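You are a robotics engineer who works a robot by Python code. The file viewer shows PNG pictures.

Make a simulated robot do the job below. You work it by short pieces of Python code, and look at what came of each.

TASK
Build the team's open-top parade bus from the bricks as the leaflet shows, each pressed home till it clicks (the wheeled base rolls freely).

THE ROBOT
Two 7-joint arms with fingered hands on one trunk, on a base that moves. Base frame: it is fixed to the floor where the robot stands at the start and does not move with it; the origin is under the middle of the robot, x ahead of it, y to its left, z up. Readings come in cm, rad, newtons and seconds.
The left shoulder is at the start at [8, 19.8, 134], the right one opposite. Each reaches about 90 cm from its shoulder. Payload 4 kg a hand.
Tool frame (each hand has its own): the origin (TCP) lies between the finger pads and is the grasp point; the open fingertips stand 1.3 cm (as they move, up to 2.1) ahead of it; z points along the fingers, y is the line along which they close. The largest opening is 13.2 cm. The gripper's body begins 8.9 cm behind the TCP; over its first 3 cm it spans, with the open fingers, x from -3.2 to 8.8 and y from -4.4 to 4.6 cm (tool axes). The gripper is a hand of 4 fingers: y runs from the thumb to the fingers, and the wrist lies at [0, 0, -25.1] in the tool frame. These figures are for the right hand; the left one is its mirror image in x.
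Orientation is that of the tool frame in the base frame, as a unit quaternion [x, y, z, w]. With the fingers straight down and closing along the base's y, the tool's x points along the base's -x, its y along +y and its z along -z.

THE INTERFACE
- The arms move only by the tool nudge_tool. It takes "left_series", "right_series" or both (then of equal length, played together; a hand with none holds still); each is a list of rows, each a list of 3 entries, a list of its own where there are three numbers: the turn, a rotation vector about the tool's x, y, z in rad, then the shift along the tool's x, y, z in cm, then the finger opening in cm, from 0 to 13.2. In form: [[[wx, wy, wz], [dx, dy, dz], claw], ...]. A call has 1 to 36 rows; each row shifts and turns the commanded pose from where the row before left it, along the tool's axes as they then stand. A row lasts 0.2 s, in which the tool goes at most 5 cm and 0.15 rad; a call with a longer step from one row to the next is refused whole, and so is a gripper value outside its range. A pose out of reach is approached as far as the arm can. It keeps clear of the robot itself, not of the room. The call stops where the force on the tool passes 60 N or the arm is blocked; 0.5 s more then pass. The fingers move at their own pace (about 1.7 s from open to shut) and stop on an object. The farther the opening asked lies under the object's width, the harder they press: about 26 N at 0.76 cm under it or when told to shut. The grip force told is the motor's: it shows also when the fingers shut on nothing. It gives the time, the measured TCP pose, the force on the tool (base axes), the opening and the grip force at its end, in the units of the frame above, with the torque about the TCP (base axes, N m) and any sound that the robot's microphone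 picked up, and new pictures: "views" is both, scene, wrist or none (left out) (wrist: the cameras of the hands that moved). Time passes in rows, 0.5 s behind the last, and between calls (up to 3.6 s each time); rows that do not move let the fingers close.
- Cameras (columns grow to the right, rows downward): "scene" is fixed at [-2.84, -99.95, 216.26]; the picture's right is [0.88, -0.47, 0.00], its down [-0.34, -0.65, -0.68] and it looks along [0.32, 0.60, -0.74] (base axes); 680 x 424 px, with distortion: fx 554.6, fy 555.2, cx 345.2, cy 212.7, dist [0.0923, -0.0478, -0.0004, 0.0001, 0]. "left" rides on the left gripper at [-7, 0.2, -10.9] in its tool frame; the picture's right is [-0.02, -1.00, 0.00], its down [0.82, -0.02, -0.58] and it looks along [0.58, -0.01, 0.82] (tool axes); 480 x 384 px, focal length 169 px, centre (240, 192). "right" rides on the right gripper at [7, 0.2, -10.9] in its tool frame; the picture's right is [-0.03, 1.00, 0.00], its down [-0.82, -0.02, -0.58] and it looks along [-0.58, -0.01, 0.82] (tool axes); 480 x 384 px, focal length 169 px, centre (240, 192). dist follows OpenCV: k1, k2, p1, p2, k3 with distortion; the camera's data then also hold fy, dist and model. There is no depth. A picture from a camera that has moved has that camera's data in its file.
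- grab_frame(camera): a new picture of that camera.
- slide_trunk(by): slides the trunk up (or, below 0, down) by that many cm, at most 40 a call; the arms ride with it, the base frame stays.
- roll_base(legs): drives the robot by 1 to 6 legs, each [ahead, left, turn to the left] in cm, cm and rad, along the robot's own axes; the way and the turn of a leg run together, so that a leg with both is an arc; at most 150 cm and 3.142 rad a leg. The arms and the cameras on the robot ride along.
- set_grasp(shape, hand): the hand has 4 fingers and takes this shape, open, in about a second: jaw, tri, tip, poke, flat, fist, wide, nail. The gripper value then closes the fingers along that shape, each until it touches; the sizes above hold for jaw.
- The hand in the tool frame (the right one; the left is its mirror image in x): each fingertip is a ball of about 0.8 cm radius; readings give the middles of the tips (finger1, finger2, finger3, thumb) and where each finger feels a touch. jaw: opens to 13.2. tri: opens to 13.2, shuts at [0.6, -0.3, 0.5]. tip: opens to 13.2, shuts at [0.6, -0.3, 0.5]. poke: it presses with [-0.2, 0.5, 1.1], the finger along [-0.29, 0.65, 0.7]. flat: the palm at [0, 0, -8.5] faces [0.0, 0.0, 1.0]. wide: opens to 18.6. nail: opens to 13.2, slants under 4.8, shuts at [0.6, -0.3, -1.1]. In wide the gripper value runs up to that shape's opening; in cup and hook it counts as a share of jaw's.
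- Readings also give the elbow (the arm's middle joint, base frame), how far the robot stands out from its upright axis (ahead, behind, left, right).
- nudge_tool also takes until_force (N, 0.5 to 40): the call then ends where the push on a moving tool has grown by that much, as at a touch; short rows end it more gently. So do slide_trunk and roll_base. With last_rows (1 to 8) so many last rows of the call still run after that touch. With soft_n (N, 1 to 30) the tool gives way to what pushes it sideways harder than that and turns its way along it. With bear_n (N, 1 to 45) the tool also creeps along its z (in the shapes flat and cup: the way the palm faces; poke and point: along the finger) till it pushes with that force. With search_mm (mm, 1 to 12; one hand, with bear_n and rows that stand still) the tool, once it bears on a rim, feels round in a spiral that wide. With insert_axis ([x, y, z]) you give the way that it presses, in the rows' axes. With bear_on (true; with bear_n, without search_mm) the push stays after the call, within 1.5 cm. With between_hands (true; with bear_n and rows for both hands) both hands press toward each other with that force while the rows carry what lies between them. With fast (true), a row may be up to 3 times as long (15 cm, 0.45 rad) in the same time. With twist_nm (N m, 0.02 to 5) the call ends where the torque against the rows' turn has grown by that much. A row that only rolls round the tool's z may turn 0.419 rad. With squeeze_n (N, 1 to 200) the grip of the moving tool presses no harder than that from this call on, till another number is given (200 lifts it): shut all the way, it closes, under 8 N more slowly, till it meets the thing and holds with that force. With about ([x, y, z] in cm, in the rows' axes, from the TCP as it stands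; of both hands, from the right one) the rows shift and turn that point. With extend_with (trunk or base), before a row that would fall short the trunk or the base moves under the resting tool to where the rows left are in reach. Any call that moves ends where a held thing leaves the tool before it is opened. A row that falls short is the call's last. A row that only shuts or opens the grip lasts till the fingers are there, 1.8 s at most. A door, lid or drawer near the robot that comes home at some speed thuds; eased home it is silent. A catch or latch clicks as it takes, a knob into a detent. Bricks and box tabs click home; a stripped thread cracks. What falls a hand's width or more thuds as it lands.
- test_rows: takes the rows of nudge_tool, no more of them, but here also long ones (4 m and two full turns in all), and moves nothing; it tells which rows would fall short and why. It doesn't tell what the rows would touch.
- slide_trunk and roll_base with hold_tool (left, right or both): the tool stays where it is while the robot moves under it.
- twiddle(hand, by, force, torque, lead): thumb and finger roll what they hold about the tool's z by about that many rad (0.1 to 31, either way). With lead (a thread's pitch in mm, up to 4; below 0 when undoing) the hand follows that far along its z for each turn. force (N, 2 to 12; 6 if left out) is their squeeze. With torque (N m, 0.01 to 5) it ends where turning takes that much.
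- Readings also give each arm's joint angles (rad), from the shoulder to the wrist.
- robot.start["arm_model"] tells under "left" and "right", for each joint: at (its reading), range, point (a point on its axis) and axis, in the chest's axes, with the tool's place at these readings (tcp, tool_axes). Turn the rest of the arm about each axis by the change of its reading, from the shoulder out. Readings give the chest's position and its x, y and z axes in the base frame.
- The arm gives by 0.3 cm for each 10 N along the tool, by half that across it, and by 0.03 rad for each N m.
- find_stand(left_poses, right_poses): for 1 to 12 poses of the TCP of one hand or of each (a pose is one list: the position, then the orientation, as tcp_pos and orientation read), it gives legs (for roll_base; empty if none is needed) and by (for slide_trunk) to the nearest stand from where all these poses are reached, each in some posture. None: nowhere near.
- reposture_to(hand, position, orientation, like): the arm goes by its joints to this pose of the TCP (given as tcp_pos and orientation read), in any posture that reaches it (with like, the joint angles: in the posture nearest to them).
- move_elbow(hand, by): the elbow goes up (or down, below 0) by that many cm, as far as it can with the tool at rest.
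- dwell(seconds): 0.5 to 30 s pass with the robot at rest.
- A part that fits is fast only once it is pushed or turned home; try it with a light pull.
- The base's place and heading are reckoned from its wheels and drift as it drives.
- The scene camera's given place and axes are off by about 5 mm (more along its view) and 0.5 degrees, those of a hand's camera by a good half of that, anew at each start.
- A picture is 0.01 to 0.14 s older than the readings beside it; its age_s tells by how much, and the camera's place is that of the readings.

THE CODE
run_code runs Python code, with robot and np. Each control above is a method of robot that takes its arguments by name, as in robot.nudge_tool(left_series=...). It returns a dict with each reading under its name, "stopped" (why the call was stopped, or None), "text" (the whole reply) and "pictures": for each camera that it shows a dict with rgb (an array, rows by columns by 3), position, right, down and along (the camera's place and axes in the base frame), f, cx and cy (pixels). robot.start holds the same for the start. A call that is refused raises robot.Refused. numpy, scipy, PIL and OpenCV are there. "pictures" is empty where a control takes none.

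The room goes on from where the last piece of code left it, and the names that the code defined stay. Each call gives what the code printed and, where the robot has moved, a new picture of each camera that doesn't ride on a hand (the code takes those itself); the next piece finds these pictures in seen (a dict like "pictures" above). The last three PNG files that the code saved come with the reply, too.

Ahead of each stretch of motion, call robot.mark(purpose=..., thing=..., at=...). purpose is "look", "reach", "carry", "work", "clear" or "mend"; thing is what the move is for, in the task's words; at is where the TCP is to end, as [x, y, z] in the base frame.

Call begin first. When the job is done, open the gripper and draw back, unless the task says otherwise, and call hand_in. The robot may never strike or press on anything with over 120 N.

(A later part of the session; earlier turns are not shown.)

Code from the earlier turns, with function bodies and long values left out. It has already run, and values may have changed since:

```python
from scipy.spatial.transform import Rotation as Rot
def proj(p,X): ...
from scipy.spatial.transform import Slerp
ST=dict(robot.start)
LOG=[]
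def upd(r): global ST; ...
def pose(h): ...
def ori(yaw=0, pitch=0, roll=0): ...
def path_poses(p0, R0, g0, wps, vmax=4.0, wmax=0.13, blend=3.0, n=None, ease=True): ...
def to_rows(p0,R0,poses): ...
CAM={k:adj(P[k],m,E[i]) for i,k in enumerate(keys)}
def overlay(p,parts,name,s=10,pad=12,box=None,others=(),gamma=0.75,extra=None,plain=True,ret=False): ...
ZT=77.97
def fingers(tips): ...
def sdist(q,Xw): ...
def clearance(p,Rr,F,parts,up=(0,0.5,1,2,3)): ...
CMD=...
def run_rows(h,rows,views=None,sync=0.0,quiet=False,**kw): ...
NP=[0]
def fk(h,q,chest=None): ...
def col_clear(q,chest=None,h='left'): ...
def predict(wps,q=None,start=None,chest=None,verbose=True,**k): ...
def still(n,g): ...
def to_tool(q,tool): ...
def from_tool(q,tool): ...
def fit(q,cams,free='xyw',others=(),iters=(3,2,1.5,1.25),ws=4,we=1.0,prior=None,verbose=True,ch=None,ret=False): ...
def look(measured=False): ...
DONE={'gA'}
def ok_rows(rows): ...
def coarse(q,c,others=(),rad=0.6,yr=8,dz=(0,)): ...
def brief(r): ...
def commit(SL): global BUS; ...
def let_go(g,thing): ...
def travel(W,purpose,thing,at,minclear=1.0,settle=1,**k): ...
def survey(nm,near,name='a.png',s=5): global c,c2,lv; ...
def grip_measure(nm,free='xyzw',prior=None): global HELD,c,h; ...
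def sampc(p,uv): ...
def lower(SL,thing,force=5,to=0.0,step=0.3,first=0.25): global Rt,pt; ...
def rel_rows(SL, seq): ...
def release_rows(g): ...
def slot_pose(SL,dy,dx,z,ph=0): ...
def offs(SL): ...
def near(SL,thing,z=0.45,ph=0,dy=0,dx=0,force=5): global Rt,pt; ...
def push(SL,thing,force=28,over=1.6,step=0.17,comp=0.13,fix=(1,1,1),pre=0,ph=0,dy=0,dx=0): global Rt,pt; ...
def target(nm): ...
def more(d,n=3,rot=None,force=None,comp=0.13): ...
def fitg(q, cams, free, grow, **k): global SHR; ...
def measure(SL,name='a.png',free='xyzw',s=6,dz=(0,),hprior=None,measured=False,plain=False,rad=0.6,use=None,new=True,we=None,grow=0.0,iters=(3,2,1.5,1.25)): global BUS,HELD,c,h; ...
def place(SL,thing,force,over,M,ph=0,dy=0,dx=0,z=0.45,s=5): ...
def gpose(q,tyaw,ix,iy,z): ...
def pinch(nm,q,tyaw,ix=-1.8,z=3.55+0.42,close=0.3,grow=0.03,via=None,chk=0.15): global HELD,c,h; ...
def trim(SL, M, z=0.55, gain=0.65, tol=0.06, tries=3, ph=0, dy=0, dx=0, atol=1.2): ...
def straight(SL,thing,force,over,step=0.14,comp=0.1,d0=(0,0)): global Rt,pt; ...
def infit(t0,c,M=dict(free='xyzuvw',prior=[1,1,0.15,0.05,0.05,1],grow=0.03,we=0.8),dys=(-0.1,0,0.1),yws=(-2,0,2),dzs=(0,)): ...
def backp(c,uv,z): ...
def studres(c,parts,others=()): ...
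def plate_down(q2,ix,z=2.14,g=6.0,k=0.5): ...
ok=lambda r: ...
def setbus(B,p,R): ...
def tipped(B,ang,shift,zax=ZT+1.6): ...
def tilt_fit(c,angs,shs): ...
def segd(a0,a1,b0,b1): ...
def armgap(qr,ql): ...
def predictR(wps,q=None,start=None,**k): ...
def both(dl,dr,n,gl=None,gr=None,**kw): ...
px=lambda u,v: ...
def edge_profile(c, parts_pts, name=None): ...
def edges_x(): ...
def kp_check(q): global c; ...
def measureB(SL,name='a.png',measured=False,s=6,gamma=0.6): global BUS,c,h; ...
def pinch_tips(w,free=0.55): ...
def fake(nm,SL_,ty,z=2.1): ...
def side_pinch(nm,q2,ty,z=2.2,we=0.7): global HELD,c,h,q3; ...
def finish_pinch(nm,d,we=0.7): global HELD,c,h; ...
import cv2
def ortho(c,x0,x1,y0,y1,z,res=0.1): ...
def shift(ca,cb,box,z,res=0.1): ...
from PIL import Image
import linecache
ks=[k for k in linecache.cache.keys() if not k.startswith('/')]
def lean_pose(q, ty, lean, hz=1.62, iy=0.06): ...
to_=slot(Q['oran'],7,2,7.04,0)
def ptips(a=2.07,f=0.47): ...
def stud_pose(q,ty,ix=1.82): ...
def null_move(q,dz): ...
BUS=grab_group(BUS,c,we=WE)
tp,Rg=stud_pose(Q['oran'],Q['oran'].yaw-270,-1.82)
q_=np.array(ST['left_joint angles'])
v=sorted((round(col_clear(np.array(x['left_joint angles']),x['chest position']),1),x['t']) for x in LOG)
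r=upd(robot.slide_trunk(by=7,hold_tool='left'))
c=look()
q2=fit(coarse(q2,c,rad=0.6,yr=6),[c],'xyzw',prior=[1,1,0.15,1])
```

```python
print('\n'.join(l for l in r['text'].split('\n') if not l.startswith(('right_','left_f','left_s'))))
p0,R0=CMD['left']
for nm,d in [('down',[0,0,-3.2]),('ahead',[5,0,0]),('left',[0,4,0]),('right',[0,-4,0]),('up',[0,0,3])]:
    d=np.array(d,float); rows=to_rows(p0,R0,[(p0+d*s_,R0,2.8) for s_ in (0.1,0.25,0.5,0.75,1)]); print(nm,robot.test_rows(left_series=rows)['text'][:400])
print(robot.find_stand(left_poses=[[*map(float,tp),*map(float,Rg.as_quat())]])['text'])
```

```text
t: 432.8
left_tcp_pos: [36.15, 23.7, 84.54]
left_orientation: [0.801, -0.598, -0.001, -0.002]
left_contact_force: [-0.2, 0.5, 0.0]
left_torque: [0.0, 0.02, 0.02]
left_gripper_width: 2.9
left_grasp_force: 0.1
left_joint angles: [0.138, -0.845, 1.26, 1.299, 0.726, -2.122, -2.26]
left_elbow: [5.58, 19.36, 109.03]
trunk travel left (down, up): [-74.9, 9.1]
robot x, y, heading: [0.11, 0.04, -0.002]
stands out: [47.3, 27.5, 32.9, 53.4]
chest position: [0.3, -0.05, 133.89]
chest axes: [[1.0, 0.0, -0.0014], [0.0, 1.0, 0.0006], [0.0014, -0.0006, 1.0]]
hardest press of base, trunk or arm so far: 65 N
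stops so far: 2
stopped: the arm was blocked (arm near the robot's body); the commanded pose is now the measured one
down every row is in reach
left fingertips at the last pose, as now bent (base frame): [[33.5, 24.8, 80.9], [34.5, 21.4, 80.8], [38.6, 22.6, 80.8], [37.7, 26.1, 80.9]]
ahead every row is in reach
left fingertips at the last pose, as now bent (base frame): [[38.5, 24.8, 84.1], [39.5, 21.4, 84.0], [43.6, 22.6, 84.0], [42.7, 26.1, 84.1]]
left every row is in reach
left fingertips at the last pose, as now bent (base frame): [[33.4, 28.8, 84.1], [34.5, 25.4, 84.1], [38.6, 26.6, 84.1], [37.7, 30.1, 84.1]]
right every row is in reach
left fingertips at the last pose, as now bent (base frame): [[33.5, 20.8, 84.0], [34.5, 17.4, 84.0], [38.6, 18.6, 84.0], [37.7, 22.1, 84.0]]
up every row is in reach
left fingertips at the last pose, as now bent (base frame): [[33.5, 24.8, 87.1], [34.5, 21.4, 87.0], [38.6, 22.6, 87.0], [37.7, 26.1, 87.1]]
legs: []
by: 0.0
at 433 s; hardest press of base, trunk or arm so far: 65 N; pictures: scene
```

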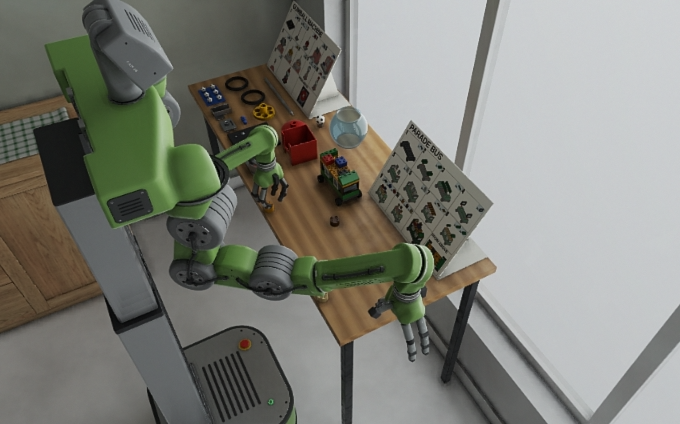

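```python
zc=np.mean([ST['chest position'][2],ST['right_tcp_pos'][2]-100+133.6])
robot.mark(purpose='reach',thing='orange round brick',at=[float(x) for x in tp])
r=upd(robot.slide_trunk(by=5)); 
CMD['left']=(np.array(r['left_tcp_pos'],float),Rg); CMD['right']=(np.array(r['right_tcp_pos'],float),CMD['right'][1]); brief(r)
print([l for l in r['text'].split('\n') if 'lean' in l or 'stopp' in l or 'trunk' in l],r['left_joint angles'],r['chest position'],r['right_tcp_pos'])
c=look(); q2b=fit(coarse(q2,c,rad=0.6,yr=6),[c],'xyzw',prior=[1,1,0.15,1]); print(to_tool(q2b,c['tool']).p.round(2))
predict([(tp,Rg)])
```

```text
pos [36.17, 23.67, 89.56] cmd [36.17 23.67 89.56] F [0.1, 0.0, 0.4] T [0.01, 0.01, 0.0] w 2.9 gf 0.0 heard None stop  col -1.2 []
['trunk travel left (down, up): [-79.9, 4.1]', 'hardest press of base, trunk or arm so far: 65 N'] [0.136, -0.852, 1.274, 1.293, 0.728, -2.126, -2.257] [0.15, -0.19, 138.75] [41.97, -45.0, 105.48]
oran p [35.406 25.465 77.939] yaw 16.30 tilt [0. 0.] grow 0.014 e/rms/s/rms 82 0.27 4 0.07 sd [0.01 0.03 0.13 0.58]
[-1.94  0.22 11.62]
q [ 0.15 -0.7   1.04  1.19  0.59 -1.86 -2.41] min column clearance -0.8 err 0.000 max dq 0.08
at 434 s; hardest press of base, trunk or arm so far: 65 N; pictures: scene
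```

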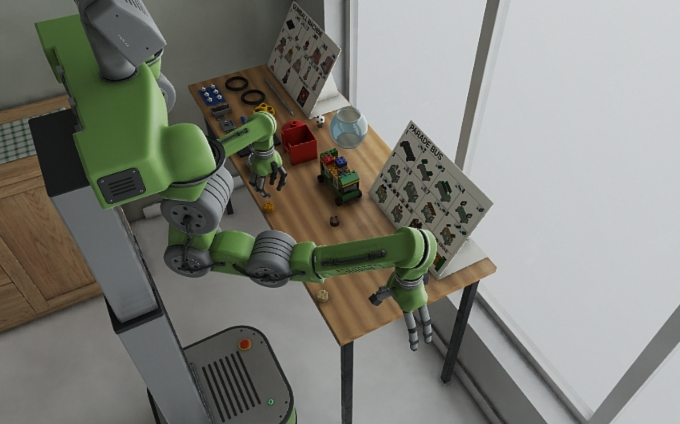

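```python
q2=q2b.copy(); q2.p[:2]=[35.37,25.47]; q2.p[2]=ZT; q2.R=Rot.from_euler('z',16.8,degrees=True)
tp,Rg=stud_pose(q2,q2.yaw-270,-1.82); p0,R0=CMD['left']; sl=Slerp([0,1],Rot.concatenate([R0,Rg])); te=tp+[0,0,0.3]
poses=[(np.r_[(p0+(te-p0)*a)[:2],p0[2]+(te[2]-p0[2])*b],sl(a),2.8) for a,b in [(0.3,0.07),(0.7,0.22),(1,0.42),(1,0.62),(1,0.78),(1,0.9),(1,0.97),(1,1)]]
r=run_rows('left',to_rows(p0,R0,poses),quiet=True); brief(r); print([l for l in r['text'].split('\n') if 'lean' in l or 'stopp' in l],r['left_joint angles'],r['left_fingertips'])
c=look(); q3=fit(coarse(q2,c,rad=0.3,yr=2),[c],'xyzw',prior=[1,1,0.15,1],we=0.7); print(to_tool(q3,c['tool']).p.round(2),'table by readings %.2f'%(r['left_tcp_pos'][2]-ZT)); overlay(c,[q3],'a.png',s=8,pad=25)
```

```text
pos [35.93, 23.81, 81.74] cmd [35.94 23.74 81.72] F [-0.6, 1.3, 0.3] T [0.03, 0.02, 0.0] w 2.91 gf 0.0 heard None stop  col 0.2 ['the left upper arm leant on something, up to 13 N']
['the left upper arm leant on something, up to 13 N'] [0.143, -0.726, 1.056, 1.21, 0.59, -1.864, -2.402] [[-1.8, 2.19, 0.44], [1.85, 2.14, 0.49], [1.77, -2.04, 0.54], [-1.82, -2.21, 0.56]]
oran p [35.45  25.414 77.961] yaw 16.95 tilt [0. 0.] grow 0.002 e/rms/s/rms 76 0.29 4 0.07 sd [0.01 0.03 0.08 0.42]
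[-1.74 -0.01  3.76] table by readings 3.77
at 436 s; hardest press of base, trunk or arm so far: 65 N; pictures: scene, a.png
```

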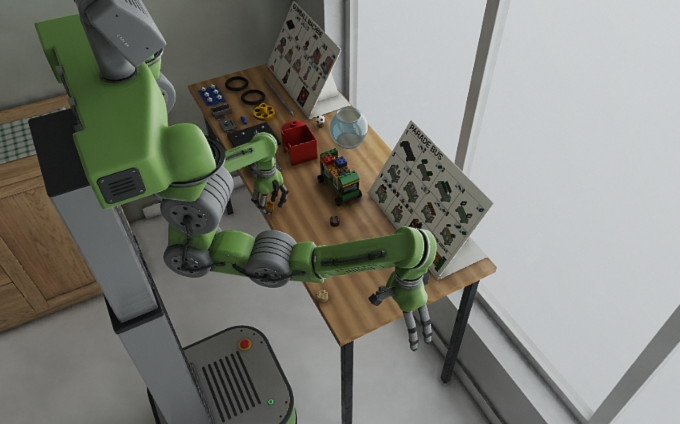

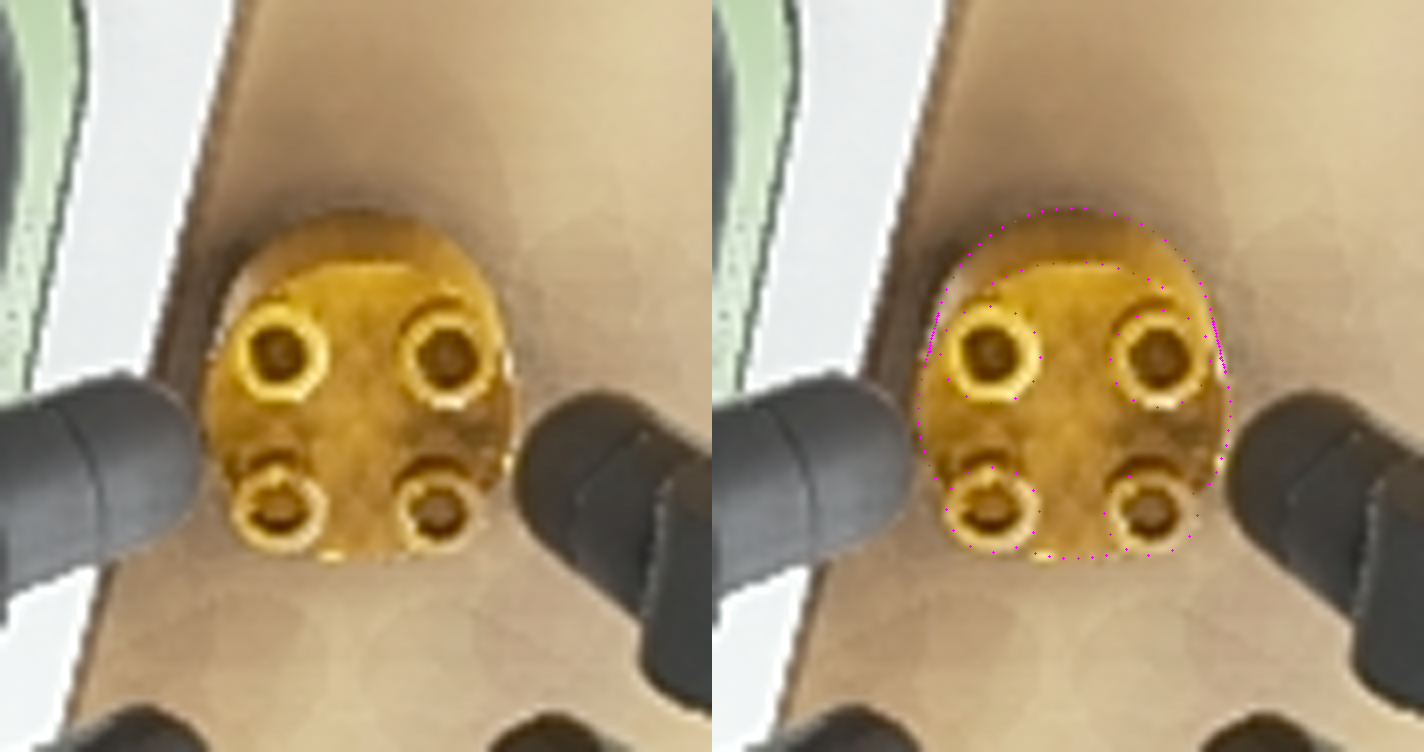

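```python
def leans(r): return [l for l in r['text'].split('\n') if 'lean' in l or 'stopped' in l]
r=run_rows('left',[[[0,0,0],[0.05,-0.04,0.2],2.8],[[0,0,0],[0.02,-0.02,0.11],2.8]],quiet=True); brief(r); print(leans(r),r['left_joint angles'])
c=look(); q3=fit(coarse(q3,c,rad=0.2,yr=2),[c],'xyzw',prior=[1,1,0.15,1],we=0.7); t=to_tool(q3,c['tool']); print(t.p.round(2),'table by readings %.2f'%(r['left_tcp_pos'][2]-ZT))
if abs(t.p[2]-3.45)<0.11 and abs(t.p[0]+1.82)<0.15 and abs(t.p[1]-0.05)<0.15:
    r=run_rows('left',still(1,0),quiet=True,squeeze_n=7.5); brief(r); print(r['left_fingertips'],leans(r))
    c=look()
overlay(c,[q3],'a.png',s=8,pad=25)
```

```text
pos [36.04, 23.7, 81.42] cmd [36.02 23.69 81.41] F [0.1, 0.7, -0.1] T [0.03, -0.06, 0.06] w 2.91 gf 0.1 heard None stop  col 0.3 []
[] [0.14, -0.717, 1.045, 1.201, 0.583, -1.852, -2.405]
oran p [35.425 25.444 78.093] yaw 17.02 tilt [0. 0.] grow 0.000 e/rms/s/rms 74 0.28 4 0.08 sd [0.02 0.03 0.09 0.43]
[-1.85  0.06  3.32] table by readings 3.45
at 437 s; hardest press of base, trunk or arm so far: 65 N; pictures: scene, a.png
```

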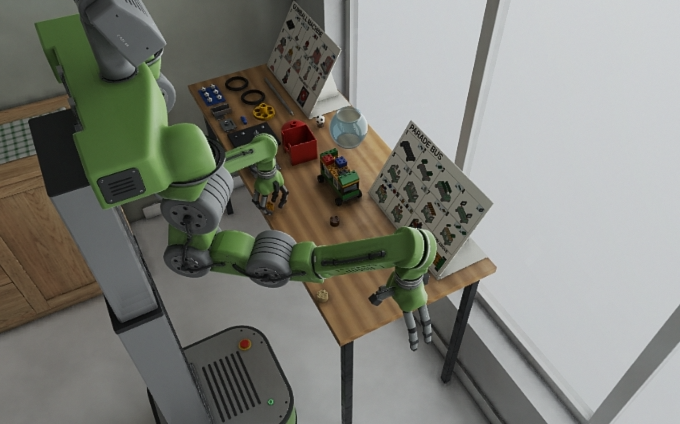

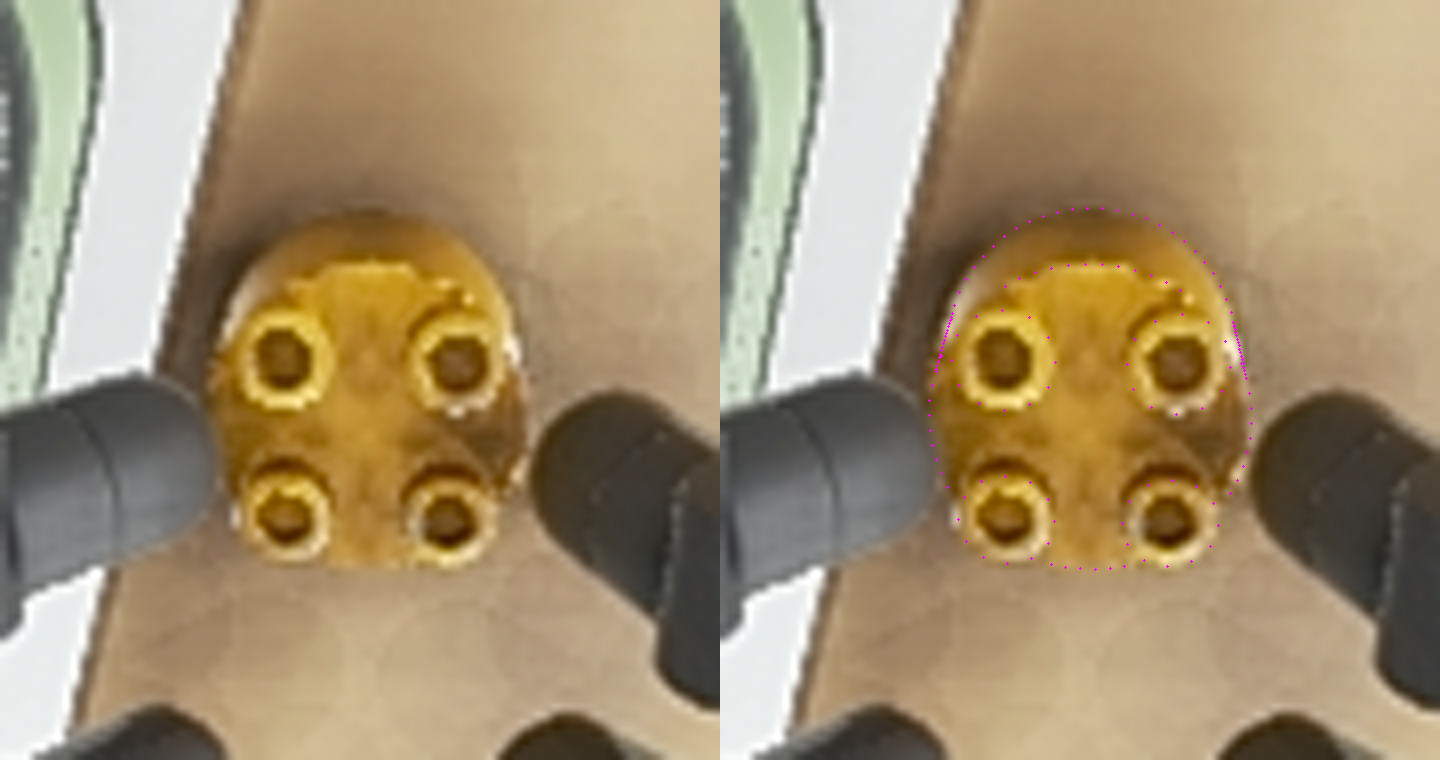

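```python
r=run_rows('left',still(1,0),quiet=True,squeeze_n=7.5); brief(r); print(r['left_fingertips'],leans(r))
c=look(); overlay(c,[q3],'a.png',s=8,pad=25)
```

```text
pos [35.87, 23.77, 81.51] cmd [36.02 23.69 81.41] F [-1.1, -0.5, 2.4] T [0.05, 0.01, -0.01] w 0.49 gf 7.6 heard None stop  col 0.3 []
   touch [[-1.78, 0.83, 1.41], None, None, [-1.81, -1.34, 1.32]]
[[-1.82, 1.0, 0.63], [1.84, 0.62, 0.48], [1.8, -0.54, 0.37], [-1.83, -1.31, 0.43]] []
at 438 s; hardest press of base, trunk or arm so far: 65 N; pictures: scene, a.png
```

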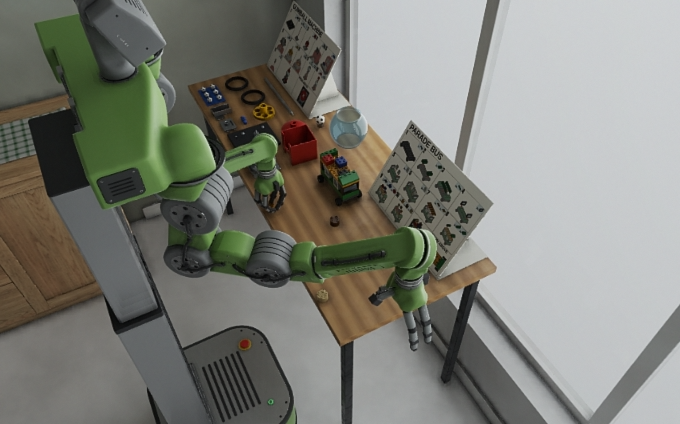

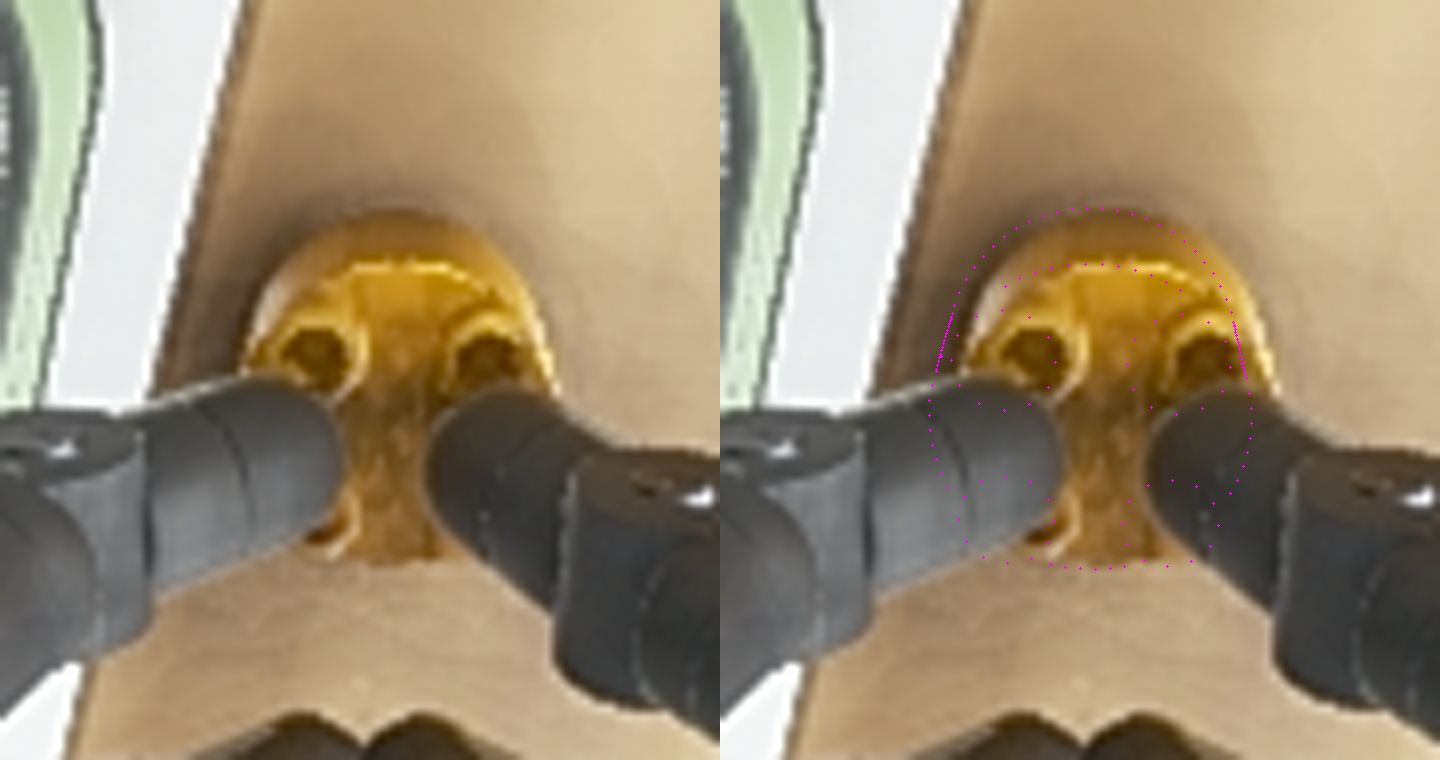

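```python
for x in LOG:
    if 5<x['left_grasp_force']<15 and x['t']>250:
        tk=[k for k in x if 'touch' in k and 'left' in k]
        print(x['t'],x['left_gripper_width'],x['left_grasp_force'],x['left_contact_force'],np.array(x['left_fingertips'])[:,1:].tolist(),[x[k] for k in tk])
```

```text
258.1 1.34 12.2 [0.5, -0.2, 1.4] [[0.44, 0.35], [2.76, 0.64], [-2.84, 0.49], [-0.53, 0.41]] [[None, [1.86, 2.73, 1.43], [1.95, -2.73, 1.41], None]]
260.1 1.34 11.9 [-0.2, 0.2, -0.5] [[0.44, 0.35], [2.76, 0.64], [-2.84, 0.49], [-0.53, 0.41]] [[None, [1.81, 2.68, 1.48], [1.86, -2.67, 1.4], None]]
266.3 1.33 12.2 [0.6, 0.6, -0.5] [[0.44, 0.35], [2.74, 0.62], [-2.84, 0.49], [-0.53, 0.41]] [[None, [1.84, 2.64, 1.39], [1.81, -2.76, 1.37], None]]
270.3 1.33 12.0 [-0.1, 0.1, -0.7] [[0.44, 0.35], [2.74, 0.62], [-2.84, 0.49], [-0.53, 0.41]] [[None, [1.83, 2.76, 1.37], [1.77, -2.69, 1.38], None]]
274.4 1.49 12.7 [-0.4, -0.4, 29.5] [[0.44, 0.35], [2.86, 0.47], [-2.79, 0.38], [-0.53, 0.41]] [[None, [1.78, 2.71, 1.32], [1.67, -2.75, 1.26], None]]
288.3 1.37 12.0 [-0.2, -0.8, 1.2] [[0.44, 0.38], [2.84, 0.51], [-2.77, 0.5], [-0.64, 0.43]] [[None, [1.93, 2.73, 1.32], [1.94, -2.72, 1.38], None]]
289.6 1.37 12.7 [-0.5, -0.6, -0.5] [[0.44, 0.38], [2.84, 0.51], [-2.77, 0.5], [-0.64, 0.43]] [[None, [1.84, 2.61, 1.4], [1.93, -2.6, 1.41], None]]
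296.4 1.36 12.2 [-0.3, 0.7, 0.5] [[0.44, 0.38], [2.84, 0.51], [-2.77, 0.5], [-0.64, 0.43]] [[None, [1.81, 2.74, 1.41], [1.8, -2.68, 1.4], None]]
299.8 1.36 11.9 [0.0, 0.7, 0.1] [[0.44, 0.38], [2.84, 0.51], [-2.77, 0.5], [-0.64, 0.43]] [[None, [1.85, 2.78, 1.47], [1.75, -2.63, 1.36], None]]
302.8 1.36 11.9 [-1.0, 0.5, 0.3] [[0.44, 0.38], [2.84, 0.51], [-2.77, 0.5], [-0.64, 0.43]] [[None, [1.88, 2.82, 1.48], [1.79, -2.72, 1.39], None]]
306.8 1.47 12.1 [-0.9, 0.5, 28.3] [[0.44, 0.38], [2.91, 0.45], [-2.65, 0.43], [-0.64, 0.43]] [[None, [1.87, 2.84, 1.24], [1.78, -2.57, 1.19], None]]
349.2 4.85 6.0 [0.1, -0.4, -0.2] [[3.69, 0.46], [1.1, 0.05], [-1.27, 0.13], [-3.64, 0.48]] [[[-1.86, 3.16, 0.47], None, None, [-1.83, -3.21, 0.51]]]
374.9 0.0 7.7 [-0.2, 1.4, 3.0] [[0.75, 0.46], [1.34, 0.57], [-1.18, 0.59], [-0.5, 0.44]] [[None, [1.89, 1.22, 1.43], [1.85, -0.99, 1.43], None]]
375.6 0.0 13.0 [0.1, 1.1, 3.2] [[0.65, 0.54], [1.34, 0.57], [-1.18, 0.59], [-0.44, 0.44]] [[None, [1.91, 1.14, 1.34], [1.99, -0.97, 1.39], None]]
376.8 0.0 13.8 [0.8, -0.1, 0.0] [[0.65, 0.54], [1.34, 0.57], [-1.18, 0.59], [-0.44, 0.44]] [[None, [1.83, 1.19, 1.46], [1.9, -1.16, 1.42], None]]
382.6 0.0 13.0 [-0.4, -1.1, -0.3] [[0.65, 0.54], [1.34, 0.57], [-1.18, 0.59], [-0.44, 0.44]] [[None, [1.81, 1.22, 1.44], [1.76, -1.16, 1.45], None]]
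383.5 0.0 13.2 [0.4, -1.1, 0.4] [[0.65, 0.54], [1.34, 0.57], [-1.18, 0.59], [-0.44, 0.44]] [[None, [1.78, 1.16, 1.39], [1.86, -1.11, 1.38], None]]
384.2 0.0 12.9 [-0.3, -0.1, 0.9] [[0.65, 0.54], [1.34, 0.57], [-1.18, 0.59], [-0.44, 0.44]] [[None, [1.93, 1.25, 1.37], [1.8, -1.12, 1.37], None]]
387.0 0.02 12.4 [-0.2, -0.6, 20.2] [[0.65, 0.54], [1.33, 0.53], [-1.19, 0.4], [-0.44, 0.44]] [[None, [1.74, 1.09, 1.45], [1.92, -1.1, 1.43], None]]
438.4 0.49 7.6 [-1.1, -0.5, 2.4] [[1.0, 0.63], [0.62, 0.48], [-0.54, 0.37], [-1.31, 0.43]] [[[-1.78, 0.83, 1.41], None, None, [-1.81, -1.34, 1.32]]]
at 438 s; hardest press of base, trunk or arm so far: 65 N; pictures: none, as the robot has not moved
```

```python
robot.mark(purpose='carry',thing='orange round brick',at=[float(x) for x in stud_pose(to_,-268.3,-1.82)[0]])
r=run_rows('left',still(1,0),quiet=True,squeeze_n=13); brief(r); print(r['left_fingertips'])
p0,R0=CMD['left']
poses=[(p0+d,R0,0) for d in np.array([[0.02,0,0.22],[0.3,0,0.55],[0.9,0,0.9],[1.7,0,1.2]])]
r=run_rows('left',to_rows(p0,R0,poses),quiet=True); brief(r); print(r['left_fingertips'],leans(r))
c=look(); t=to_tool(q3,(p0,R0)); t.p=np.array([-1.83,-0.18,3.5]); h=from_tool(t,c['tool'])
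hk=infit(t,c,M=dict(free='xyzuvw',prior=[1,1,0.08,0.04,0.04,1],grow=0.005,we=0.8)); tt=to_tool(hk,c['tool']); print(tt.p.round(2))
overlay(c,[hk],'a.png',s=10,pad=25)
```

```text
pos [35.88, 23.77, 81.51] cmd [36.02 23.69 81.41] F [-1.4, -0.3, 2.9] T [0.04, -0.02, -0.01] w 0.49 gf 9.4 heard None stop  col 0.3 []
   touch [[-1.79, 0.79, 1.39], None, None, [-1.8, -1.34, 1.33]]
[[-1.82, 1.0, 0.63], [1.84, 0.62, 0.48], [1.8, -0.54, 0.37], [-1.75, -1.21, 0.55]]
pos [37.82, 23.8, 82.46] cmd [37.72 23.69 82.61] F [0.1, -0.3, 0.6] T [-0.02, 0.03, -0.01] w 0.44 gf 5.3 heard None stop  col 0.9 []
   touch [[-1.78, 0.8, 1.51], None, None, [-1.8, -1.47, 1.44]]
[[-1.82, 1.0, 0.63], [1.84, 0.62, 0.48], [1.8, -0.54, 0.37], [-1.87, -1.27, 0.52]] []
oran p [37.372 25.502 79.106] yaw 24.71 tilt [1.5  0.18] grow 0.003 e/rms/s/rms 63 0.23 0 0 sd [ 0.03  0.04  0.1   0.94  1.25 21.85]
[-1.83 -0.19  3.5 ]
at 441 s; hardest press of base, trunk or arm so far: 65 N; pictures: scene, a.png
```

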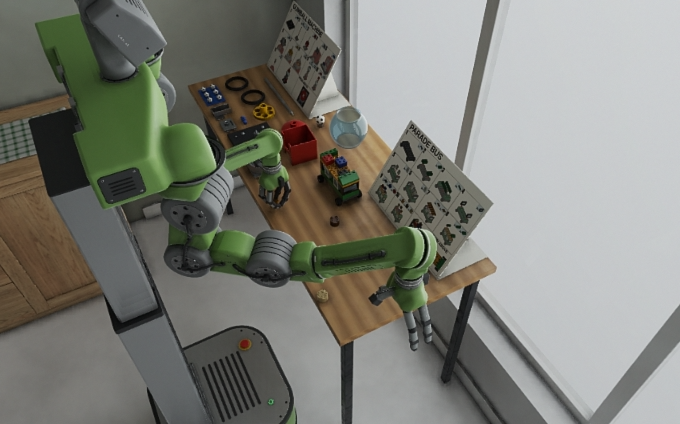

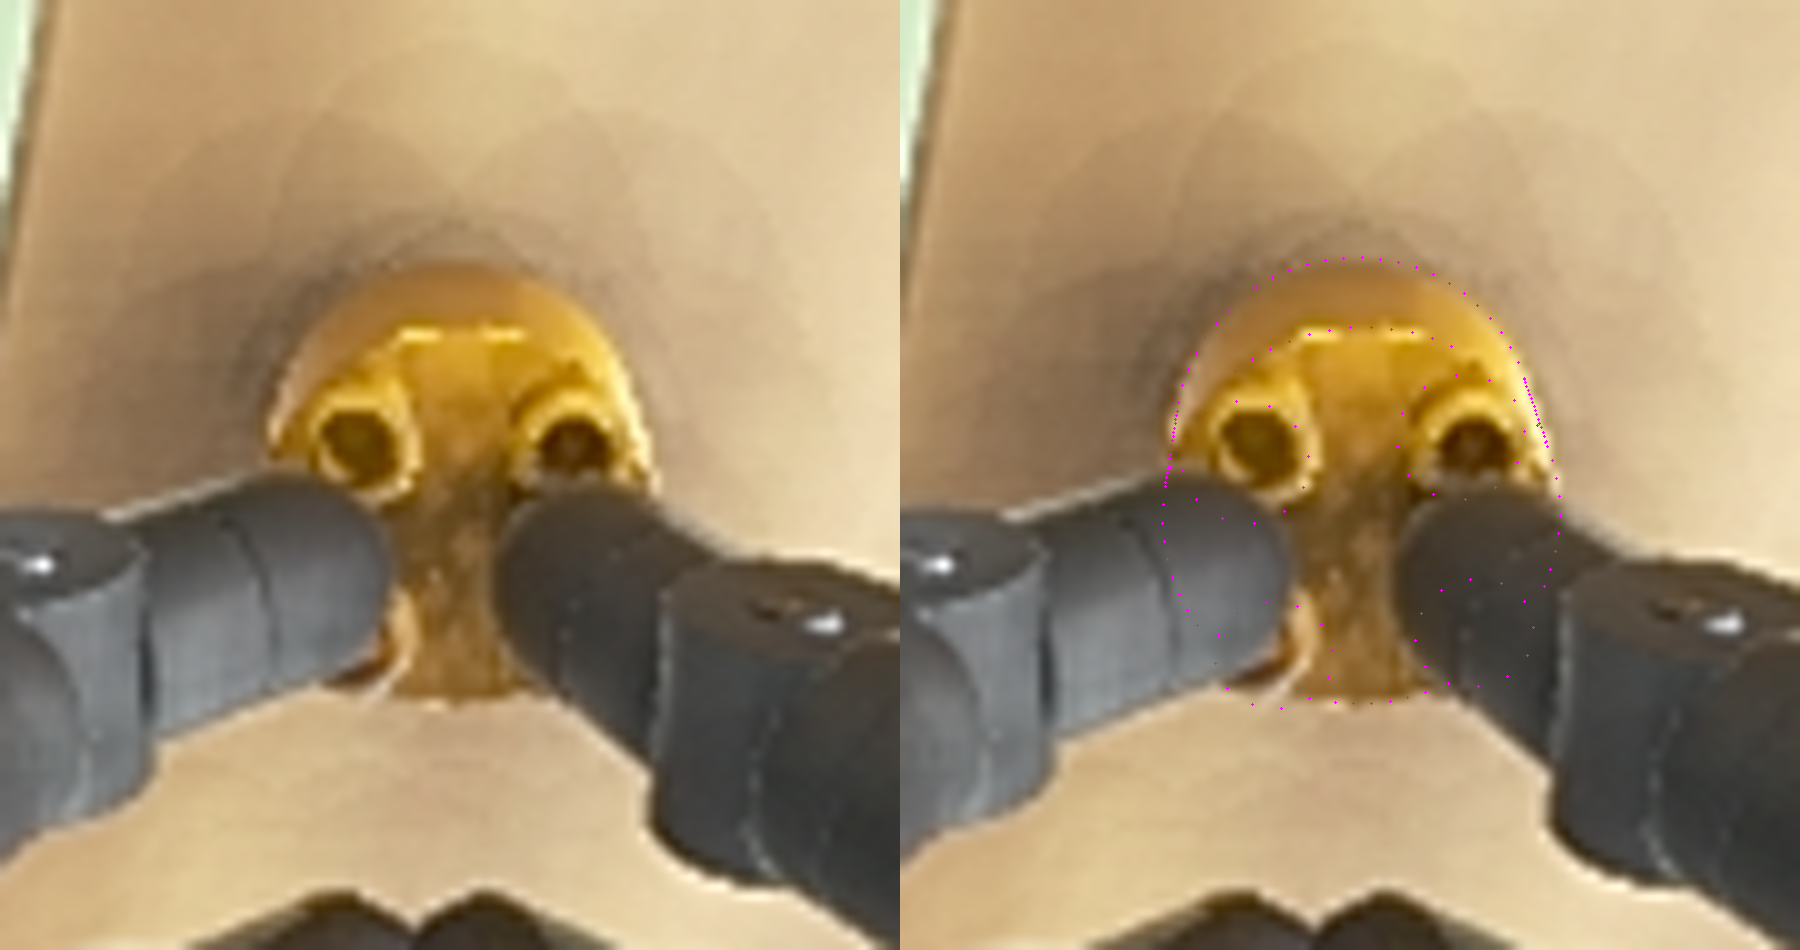

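```python
ca=CAM['c%d'%(NP[0]-1)]; cb=c
r=upd(robot.dwell(seconds=1.5)); brief(r); print(r['left_fingertips'])
cc_=look()
u=proj(cb,hk.W([[0,0,1.5]]))[0].astype(int)
ims=[cv2.resize(x['rgb'][u[1]-35:u[1]+35,u[0]-32:u[0]+32],None,fx=10,fy=10,interpolation=cv2.INTER_CUBIC) for x in (ca,cb,cc_)]
im=np.hstack(ims).copy()
for y_ in range(0,700,50): im[y_,::6]=(255,0,255)
Image.fromarray(im).save('a.png')
def ishift(a,b,box):
    A,B=[cv2.cvtColor(np.ascontiguousarray(x['rgb'][box[1]:box[3],box[0]:box[2]]),cv2.COLOR_RGB2GRAY).astype(np.float32) for x in (a,b)]; W=np.eye(2,3,dtype=np.float32)
    cc,W=cv2.findTransformECC(A,B,W,cv2.MOTION_TRANSLATION,(3,100,1e-6),None,1); return W[:,2].round(2),round(cc,3)
box=(u[0]-15,u[1]-22,u[0]+15,u[1]-2); print(u,ishift(ca,cb,box),ishift(cb,cc_,box))
```

```text
pos [37.78, 23.8, 82.46] cmd [37.72 23.69 82.61] F [0.2, 0.0, -0.5] T [0.01, 0.0, 0.01] w 0.44 gf 6.3 heard None stop  col 0.9 []
   touch [[-1.88, 0.76, 1.48], None, None, [-1.77, -1.31, 1.33]]
[[-1.82, 1.0, 0.63], [1.84, 0.62, 0.48], [1.8, -0.54, 0.37], [-1.87, -1.27, 0.52]]
[241 152] (array([ 0.07, -0.09], dtype=float32), 0.917) (array([-0.01,  0.03], dtype=float32), 0.999)
at 442 s; hardest press of base, trunk or arm so far: 65 N; pictures: scene, a.png
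```

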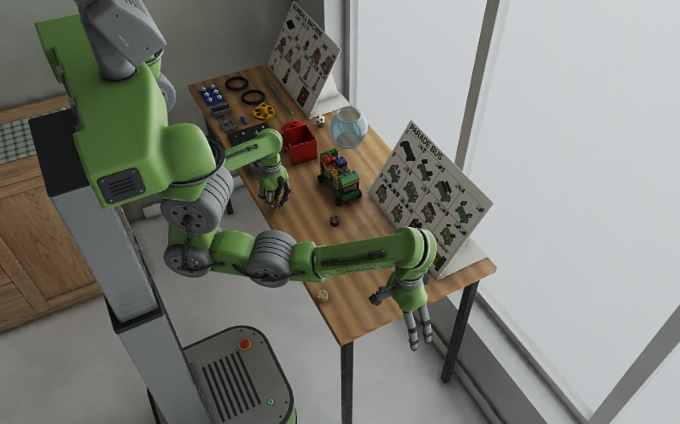

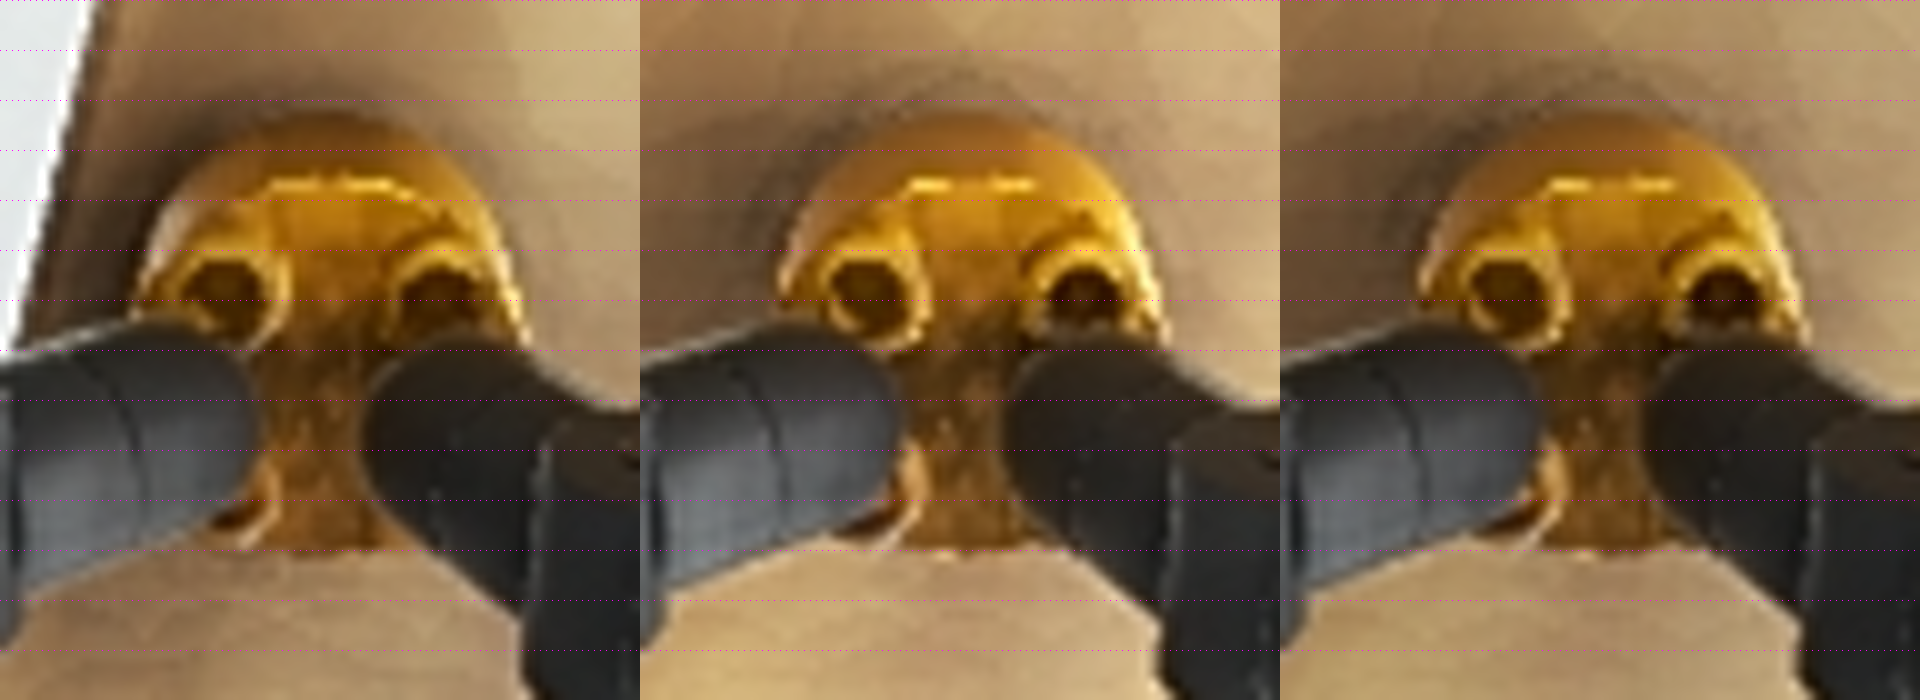

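```python
t=to_tool(q3,(p0,R0)); t.p=np.array([-1.83,-0.18,3.5]); 
print('rel yaw before pinch',(t.R*ori(-270).inv().inv().inv()).as_euler('xyz',degrees=True) if False else '', t.R.as_matrix().round(3))
HELD=t; DONE.add('oran')
best=min((0,90,180,-90),key=lambda y_:(slot_pose((7,2,7.04,y_),0,0,0)[1]*ori(-268).inv()).magnitude()); SL=(7,2,7.04,best)
pt,Rt=slot_pose(SL,0.55,0,0); print(SL,pt,(Rt*ori(-268).inv()).as_rotvec(degrees=True))
print('closed',clearance(*slot_pose(SL,0,0,0),fingers(ST['left_fingertips']),BUS,up=(-0.15,0,0.5,1,2)))
p0,R0=CMD['left']
W=[(p0+[4,-0.3,2.2],R0),(np.array([52,20.5,95.3]),Rt),(pt+[0,0,4.8],Rt),(pt+[0,0,1.3],Rt)]
for pp,Rr,_ in path_poses(p0,R0,5,W,vmax=2.4,blend=2.0)[5:]:
    hh=from_tool(HELD,(pp,Rr)); K=hh.W([[1.6*np.cos(a),1.6*np.sin(a),0] for a in np.linspace(0,6.28,24)]); print(pp.round(1),min(clearance(pp,Rr,fingers(ST['left_fingertips']),BUS,up=(0,)).values(),default=9),round(min(sdist(b,K).min() for b in BUS),2))
predict(W,vmax=2.4,blend=2.0)
```

```text
rel yaw before pinch  [[-0.004 -1.     0.   ]
 [-1.     0.004  0.   ]
 [-0.     0.    -1.   ]]
(7, 2, 7.04, -90) [61.03394495 18.43829447 91.68482111] [ 0.          0.         -0.52069961]
closed {'slope': 0.59, 'kp': 1.51, 'p6': 2.14, 'blue': 2.72}
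[46.6 22.  89.8] 7.63 9.83
[48.1 21.6 91.4] 6.86 8.2
[49.7 21.1 93. ] 6.21 6.83
[51.3 20.7 94.5] 6.15 5.9
[53.2 20.2 95.4] 5.89 5.02
[55.4 19.7 95.7] 5.2 3.92
[57.6 19.2 96. ] 4.95 3.24
[59.7 18.7 96.3] 5.07 3.11
[61.  18.5 95.4] 4.24 2.25
[61.  18.4 93.8] 2.6 0.99
[61.  18.4 93. ] 1.8 0.55
q [-0.02  0.35  0.78  0.53  0.68 -2.04 -2.41] min column clearance 1.2 err 0.000 max dq 0.12
at 442 s; hardest press of base, trunk or arm so far: 65 N; pictures: none, as the robot has not moved
```

```python
r=travel(W,'carry','orange round brick',slot_pose(SL,0,0,0)[0],vmax=2.4,blend=2.0,settle=0,minclear=0.9); print(leans(r),r['left_fingertips'])
measureB(SL,name=None)
u=proj(c,h.W([[0,0,0.5]]))[0]; overlay(c,BUS+[h],'a.png',s=6,box=(int(u[0]-70),int(max(0,u[1]-170)),int(u[0]+70),int(u[1]+60)),gamma=0.7)
print('in-hand shift px',ishift(cc_,c,box))
hk=fitg(from_tool(HELD,c['tool']),[c],'xyzuv',0.005,prior=[1,1,0.05,0.03,0.03],we=0.8); print(to_tool(hk,c['tool']).p.round(2))
```

```text
q [-0.02  0.35  0.78  0.53  0.68 -2.04 -2.41] min column clearance 1.2 err 0.000 max dq 0.12
pos [61.01, 18.44, 93.11] cmd [61.03 18.44 93.02] F [0.4, 0.1, -0.5] T [0.01, 0.01, -0.02] w 0.44 gf 6.0 heard None stop  col 15.4 []
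   touch [[-1.75, 0.85, 1.4], None, None, [-1.87, -1.49, 1.41]]
[] [[-1.82, 1.0, 0.63], [1.84, 0.62, 0.48], [1.8, -0.54, 0.37], [-1.78, -1.24, 0.5]]
BUS p [61.039 22.904 80.108] yaw 91.49 tilt [0. 0.] e/rms/s/rms 298 0.5 22 0.26 sd [0.01 0.   0.02 0.09]
off slot (base axes)  [0.039 0.571 1.416] rot [ 0.05 -0.05  0.25]
in-hand shift px (array([ 0.03, -0.22], dtype=float32), 0.81)
oran p [61.18  20.266 89.529] yaw 1.74 tilt [ 0.49 -1.3 ] grow 0.019 e/rms/s/rms 64 0.21 0 0 sd [0.02 0.03 0.06 0.85 1.06]
[-1.82 -0.2   3.5 ]
at 447 s; hardest press of base, trunk or arm so far: 65 N; pictures: scene, a.png
```

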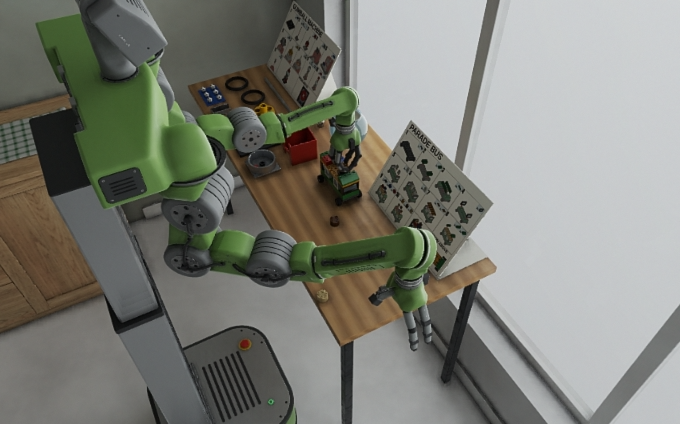

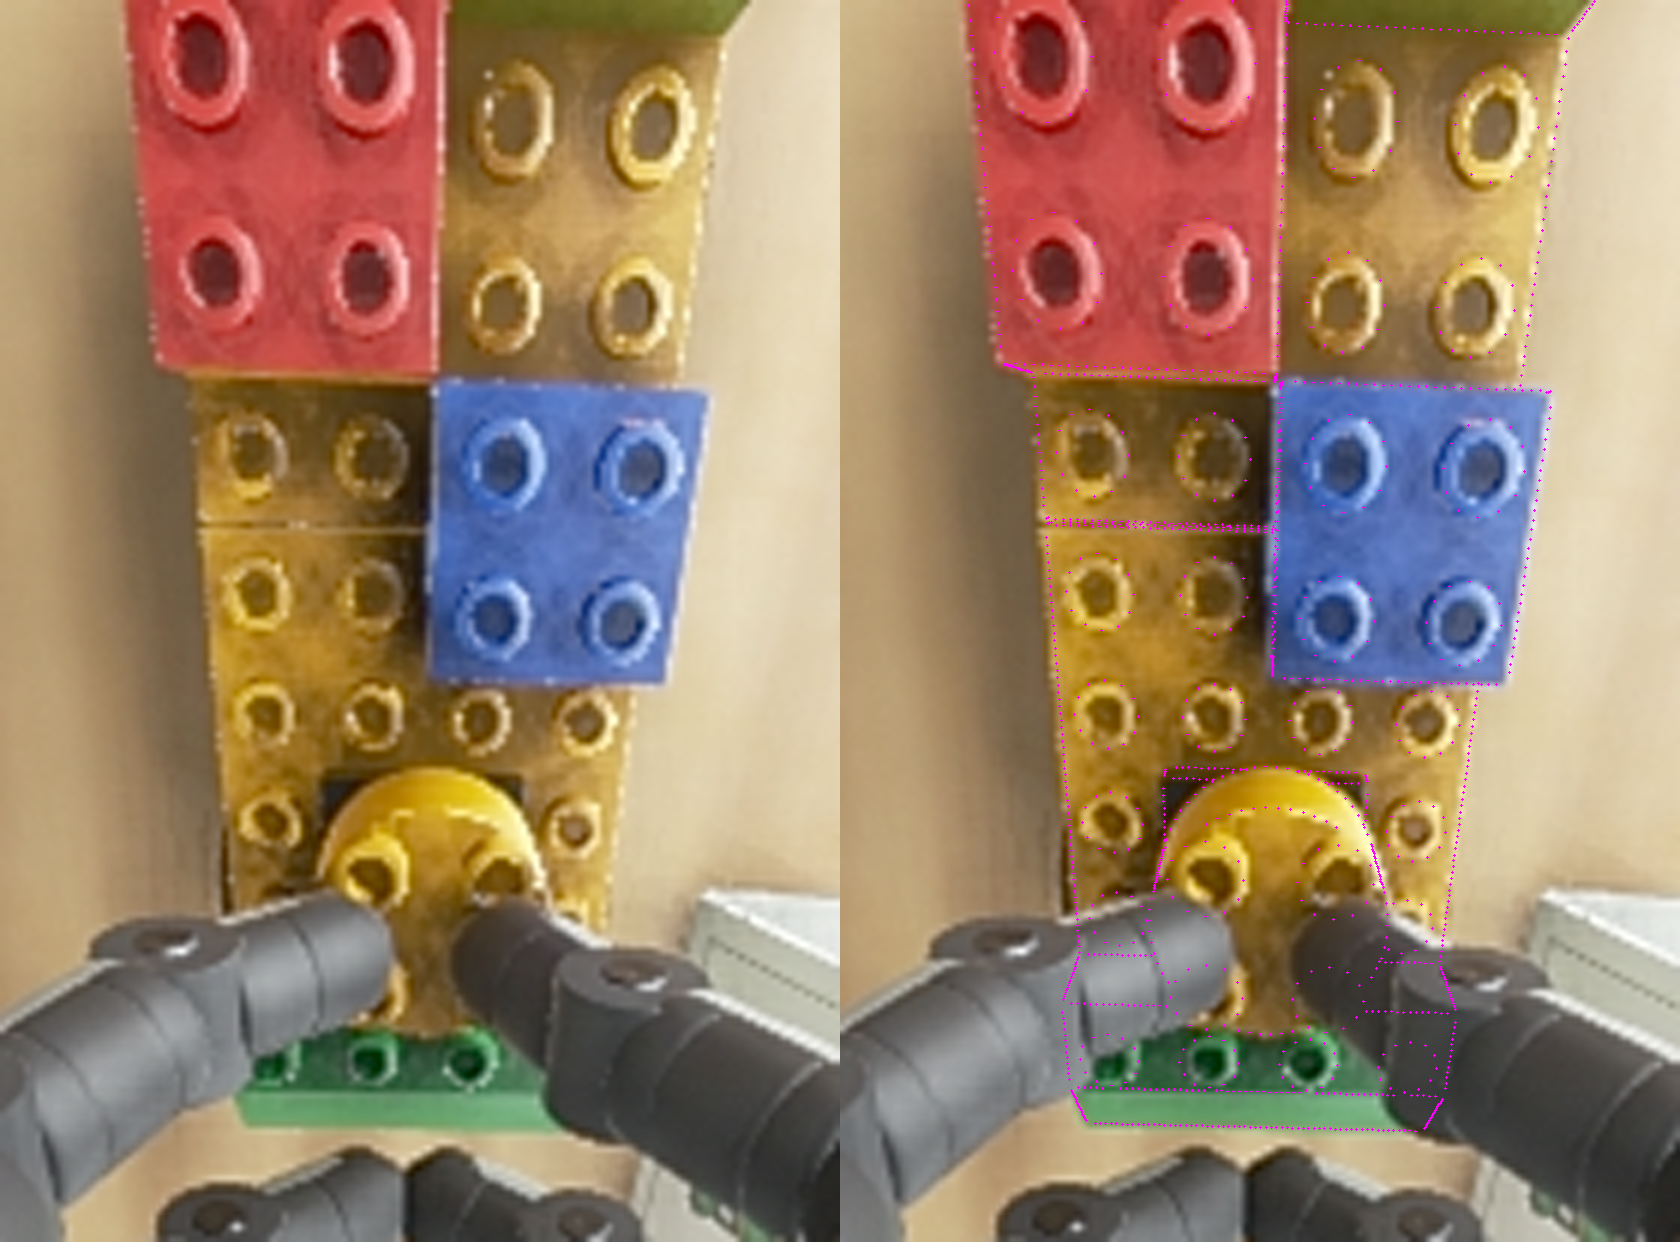

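```python
HELD.p=np.array([-1.825,-0.195,3.5])
rows=rel_rows(SL,[(0.45,-0.01,1.1,0),(0.3,-0.02,0.8,0),(0.15,-0.02,0.64,0),(0.04,-0.02,0.6,0)])
r=run_rows('left',rows,quiet=True,until_force=3); brief(r)
def show_round():
    u=proj(c,h.W([[0,0,0.5]]))[0]; overlay(c,BUS+[h],'a.png',s=8,box=(int(u[0]-55),int(max(0,u[1]-80)),int(u[0]+55),int(u[1]+55)),gamma=0.7)
    hk=fitg(from_tool(HELD,c['tool']),[c],'xyzuv',0.005,prior=[1,1,0.05,0.03,0.03],we=0.8); print('   in hand',to_tool(hk,c['tool']).p.round(2))
measureB(SL,name=None); show_round()
```

```text
pos [60.86, 17.95, 92.27] cmd [60.95 17.92 92.21] F [-0.7, 0.0, 0.9] T [-0.04, 0.01, 0.02] w 0.44 gf 6.1 heard None stop  col 15.4 []
   touch [[-1.81, 0.77, 1.4], None, None, [-1.78, -1.47, 1.39]]
BUS p [61.125 22.851 80.27 ] yaw 91.57 tilt [0. 0.] e/rms/s/rms 295 0.55 19 0.25 sd [0.   0.   0.02 0.09]
off slot (base axes)  [-0.112  0.093  0.438] rot [ 0.   -0.   -0.08]
oran p [61.112 19.742 88.713] yaw 1.49 tilt [ 0.31 -0.77] grow 0.015 e/rms/s/rms 66 0.25 0 0 sd [0.02 0.03 0.06 0.91 1.02]
   in hand [-1.82 -0.21  3.49]
at 448 s; hardest press of base, trunk or arm so far: 65 N; pictures: scene, a.png
```

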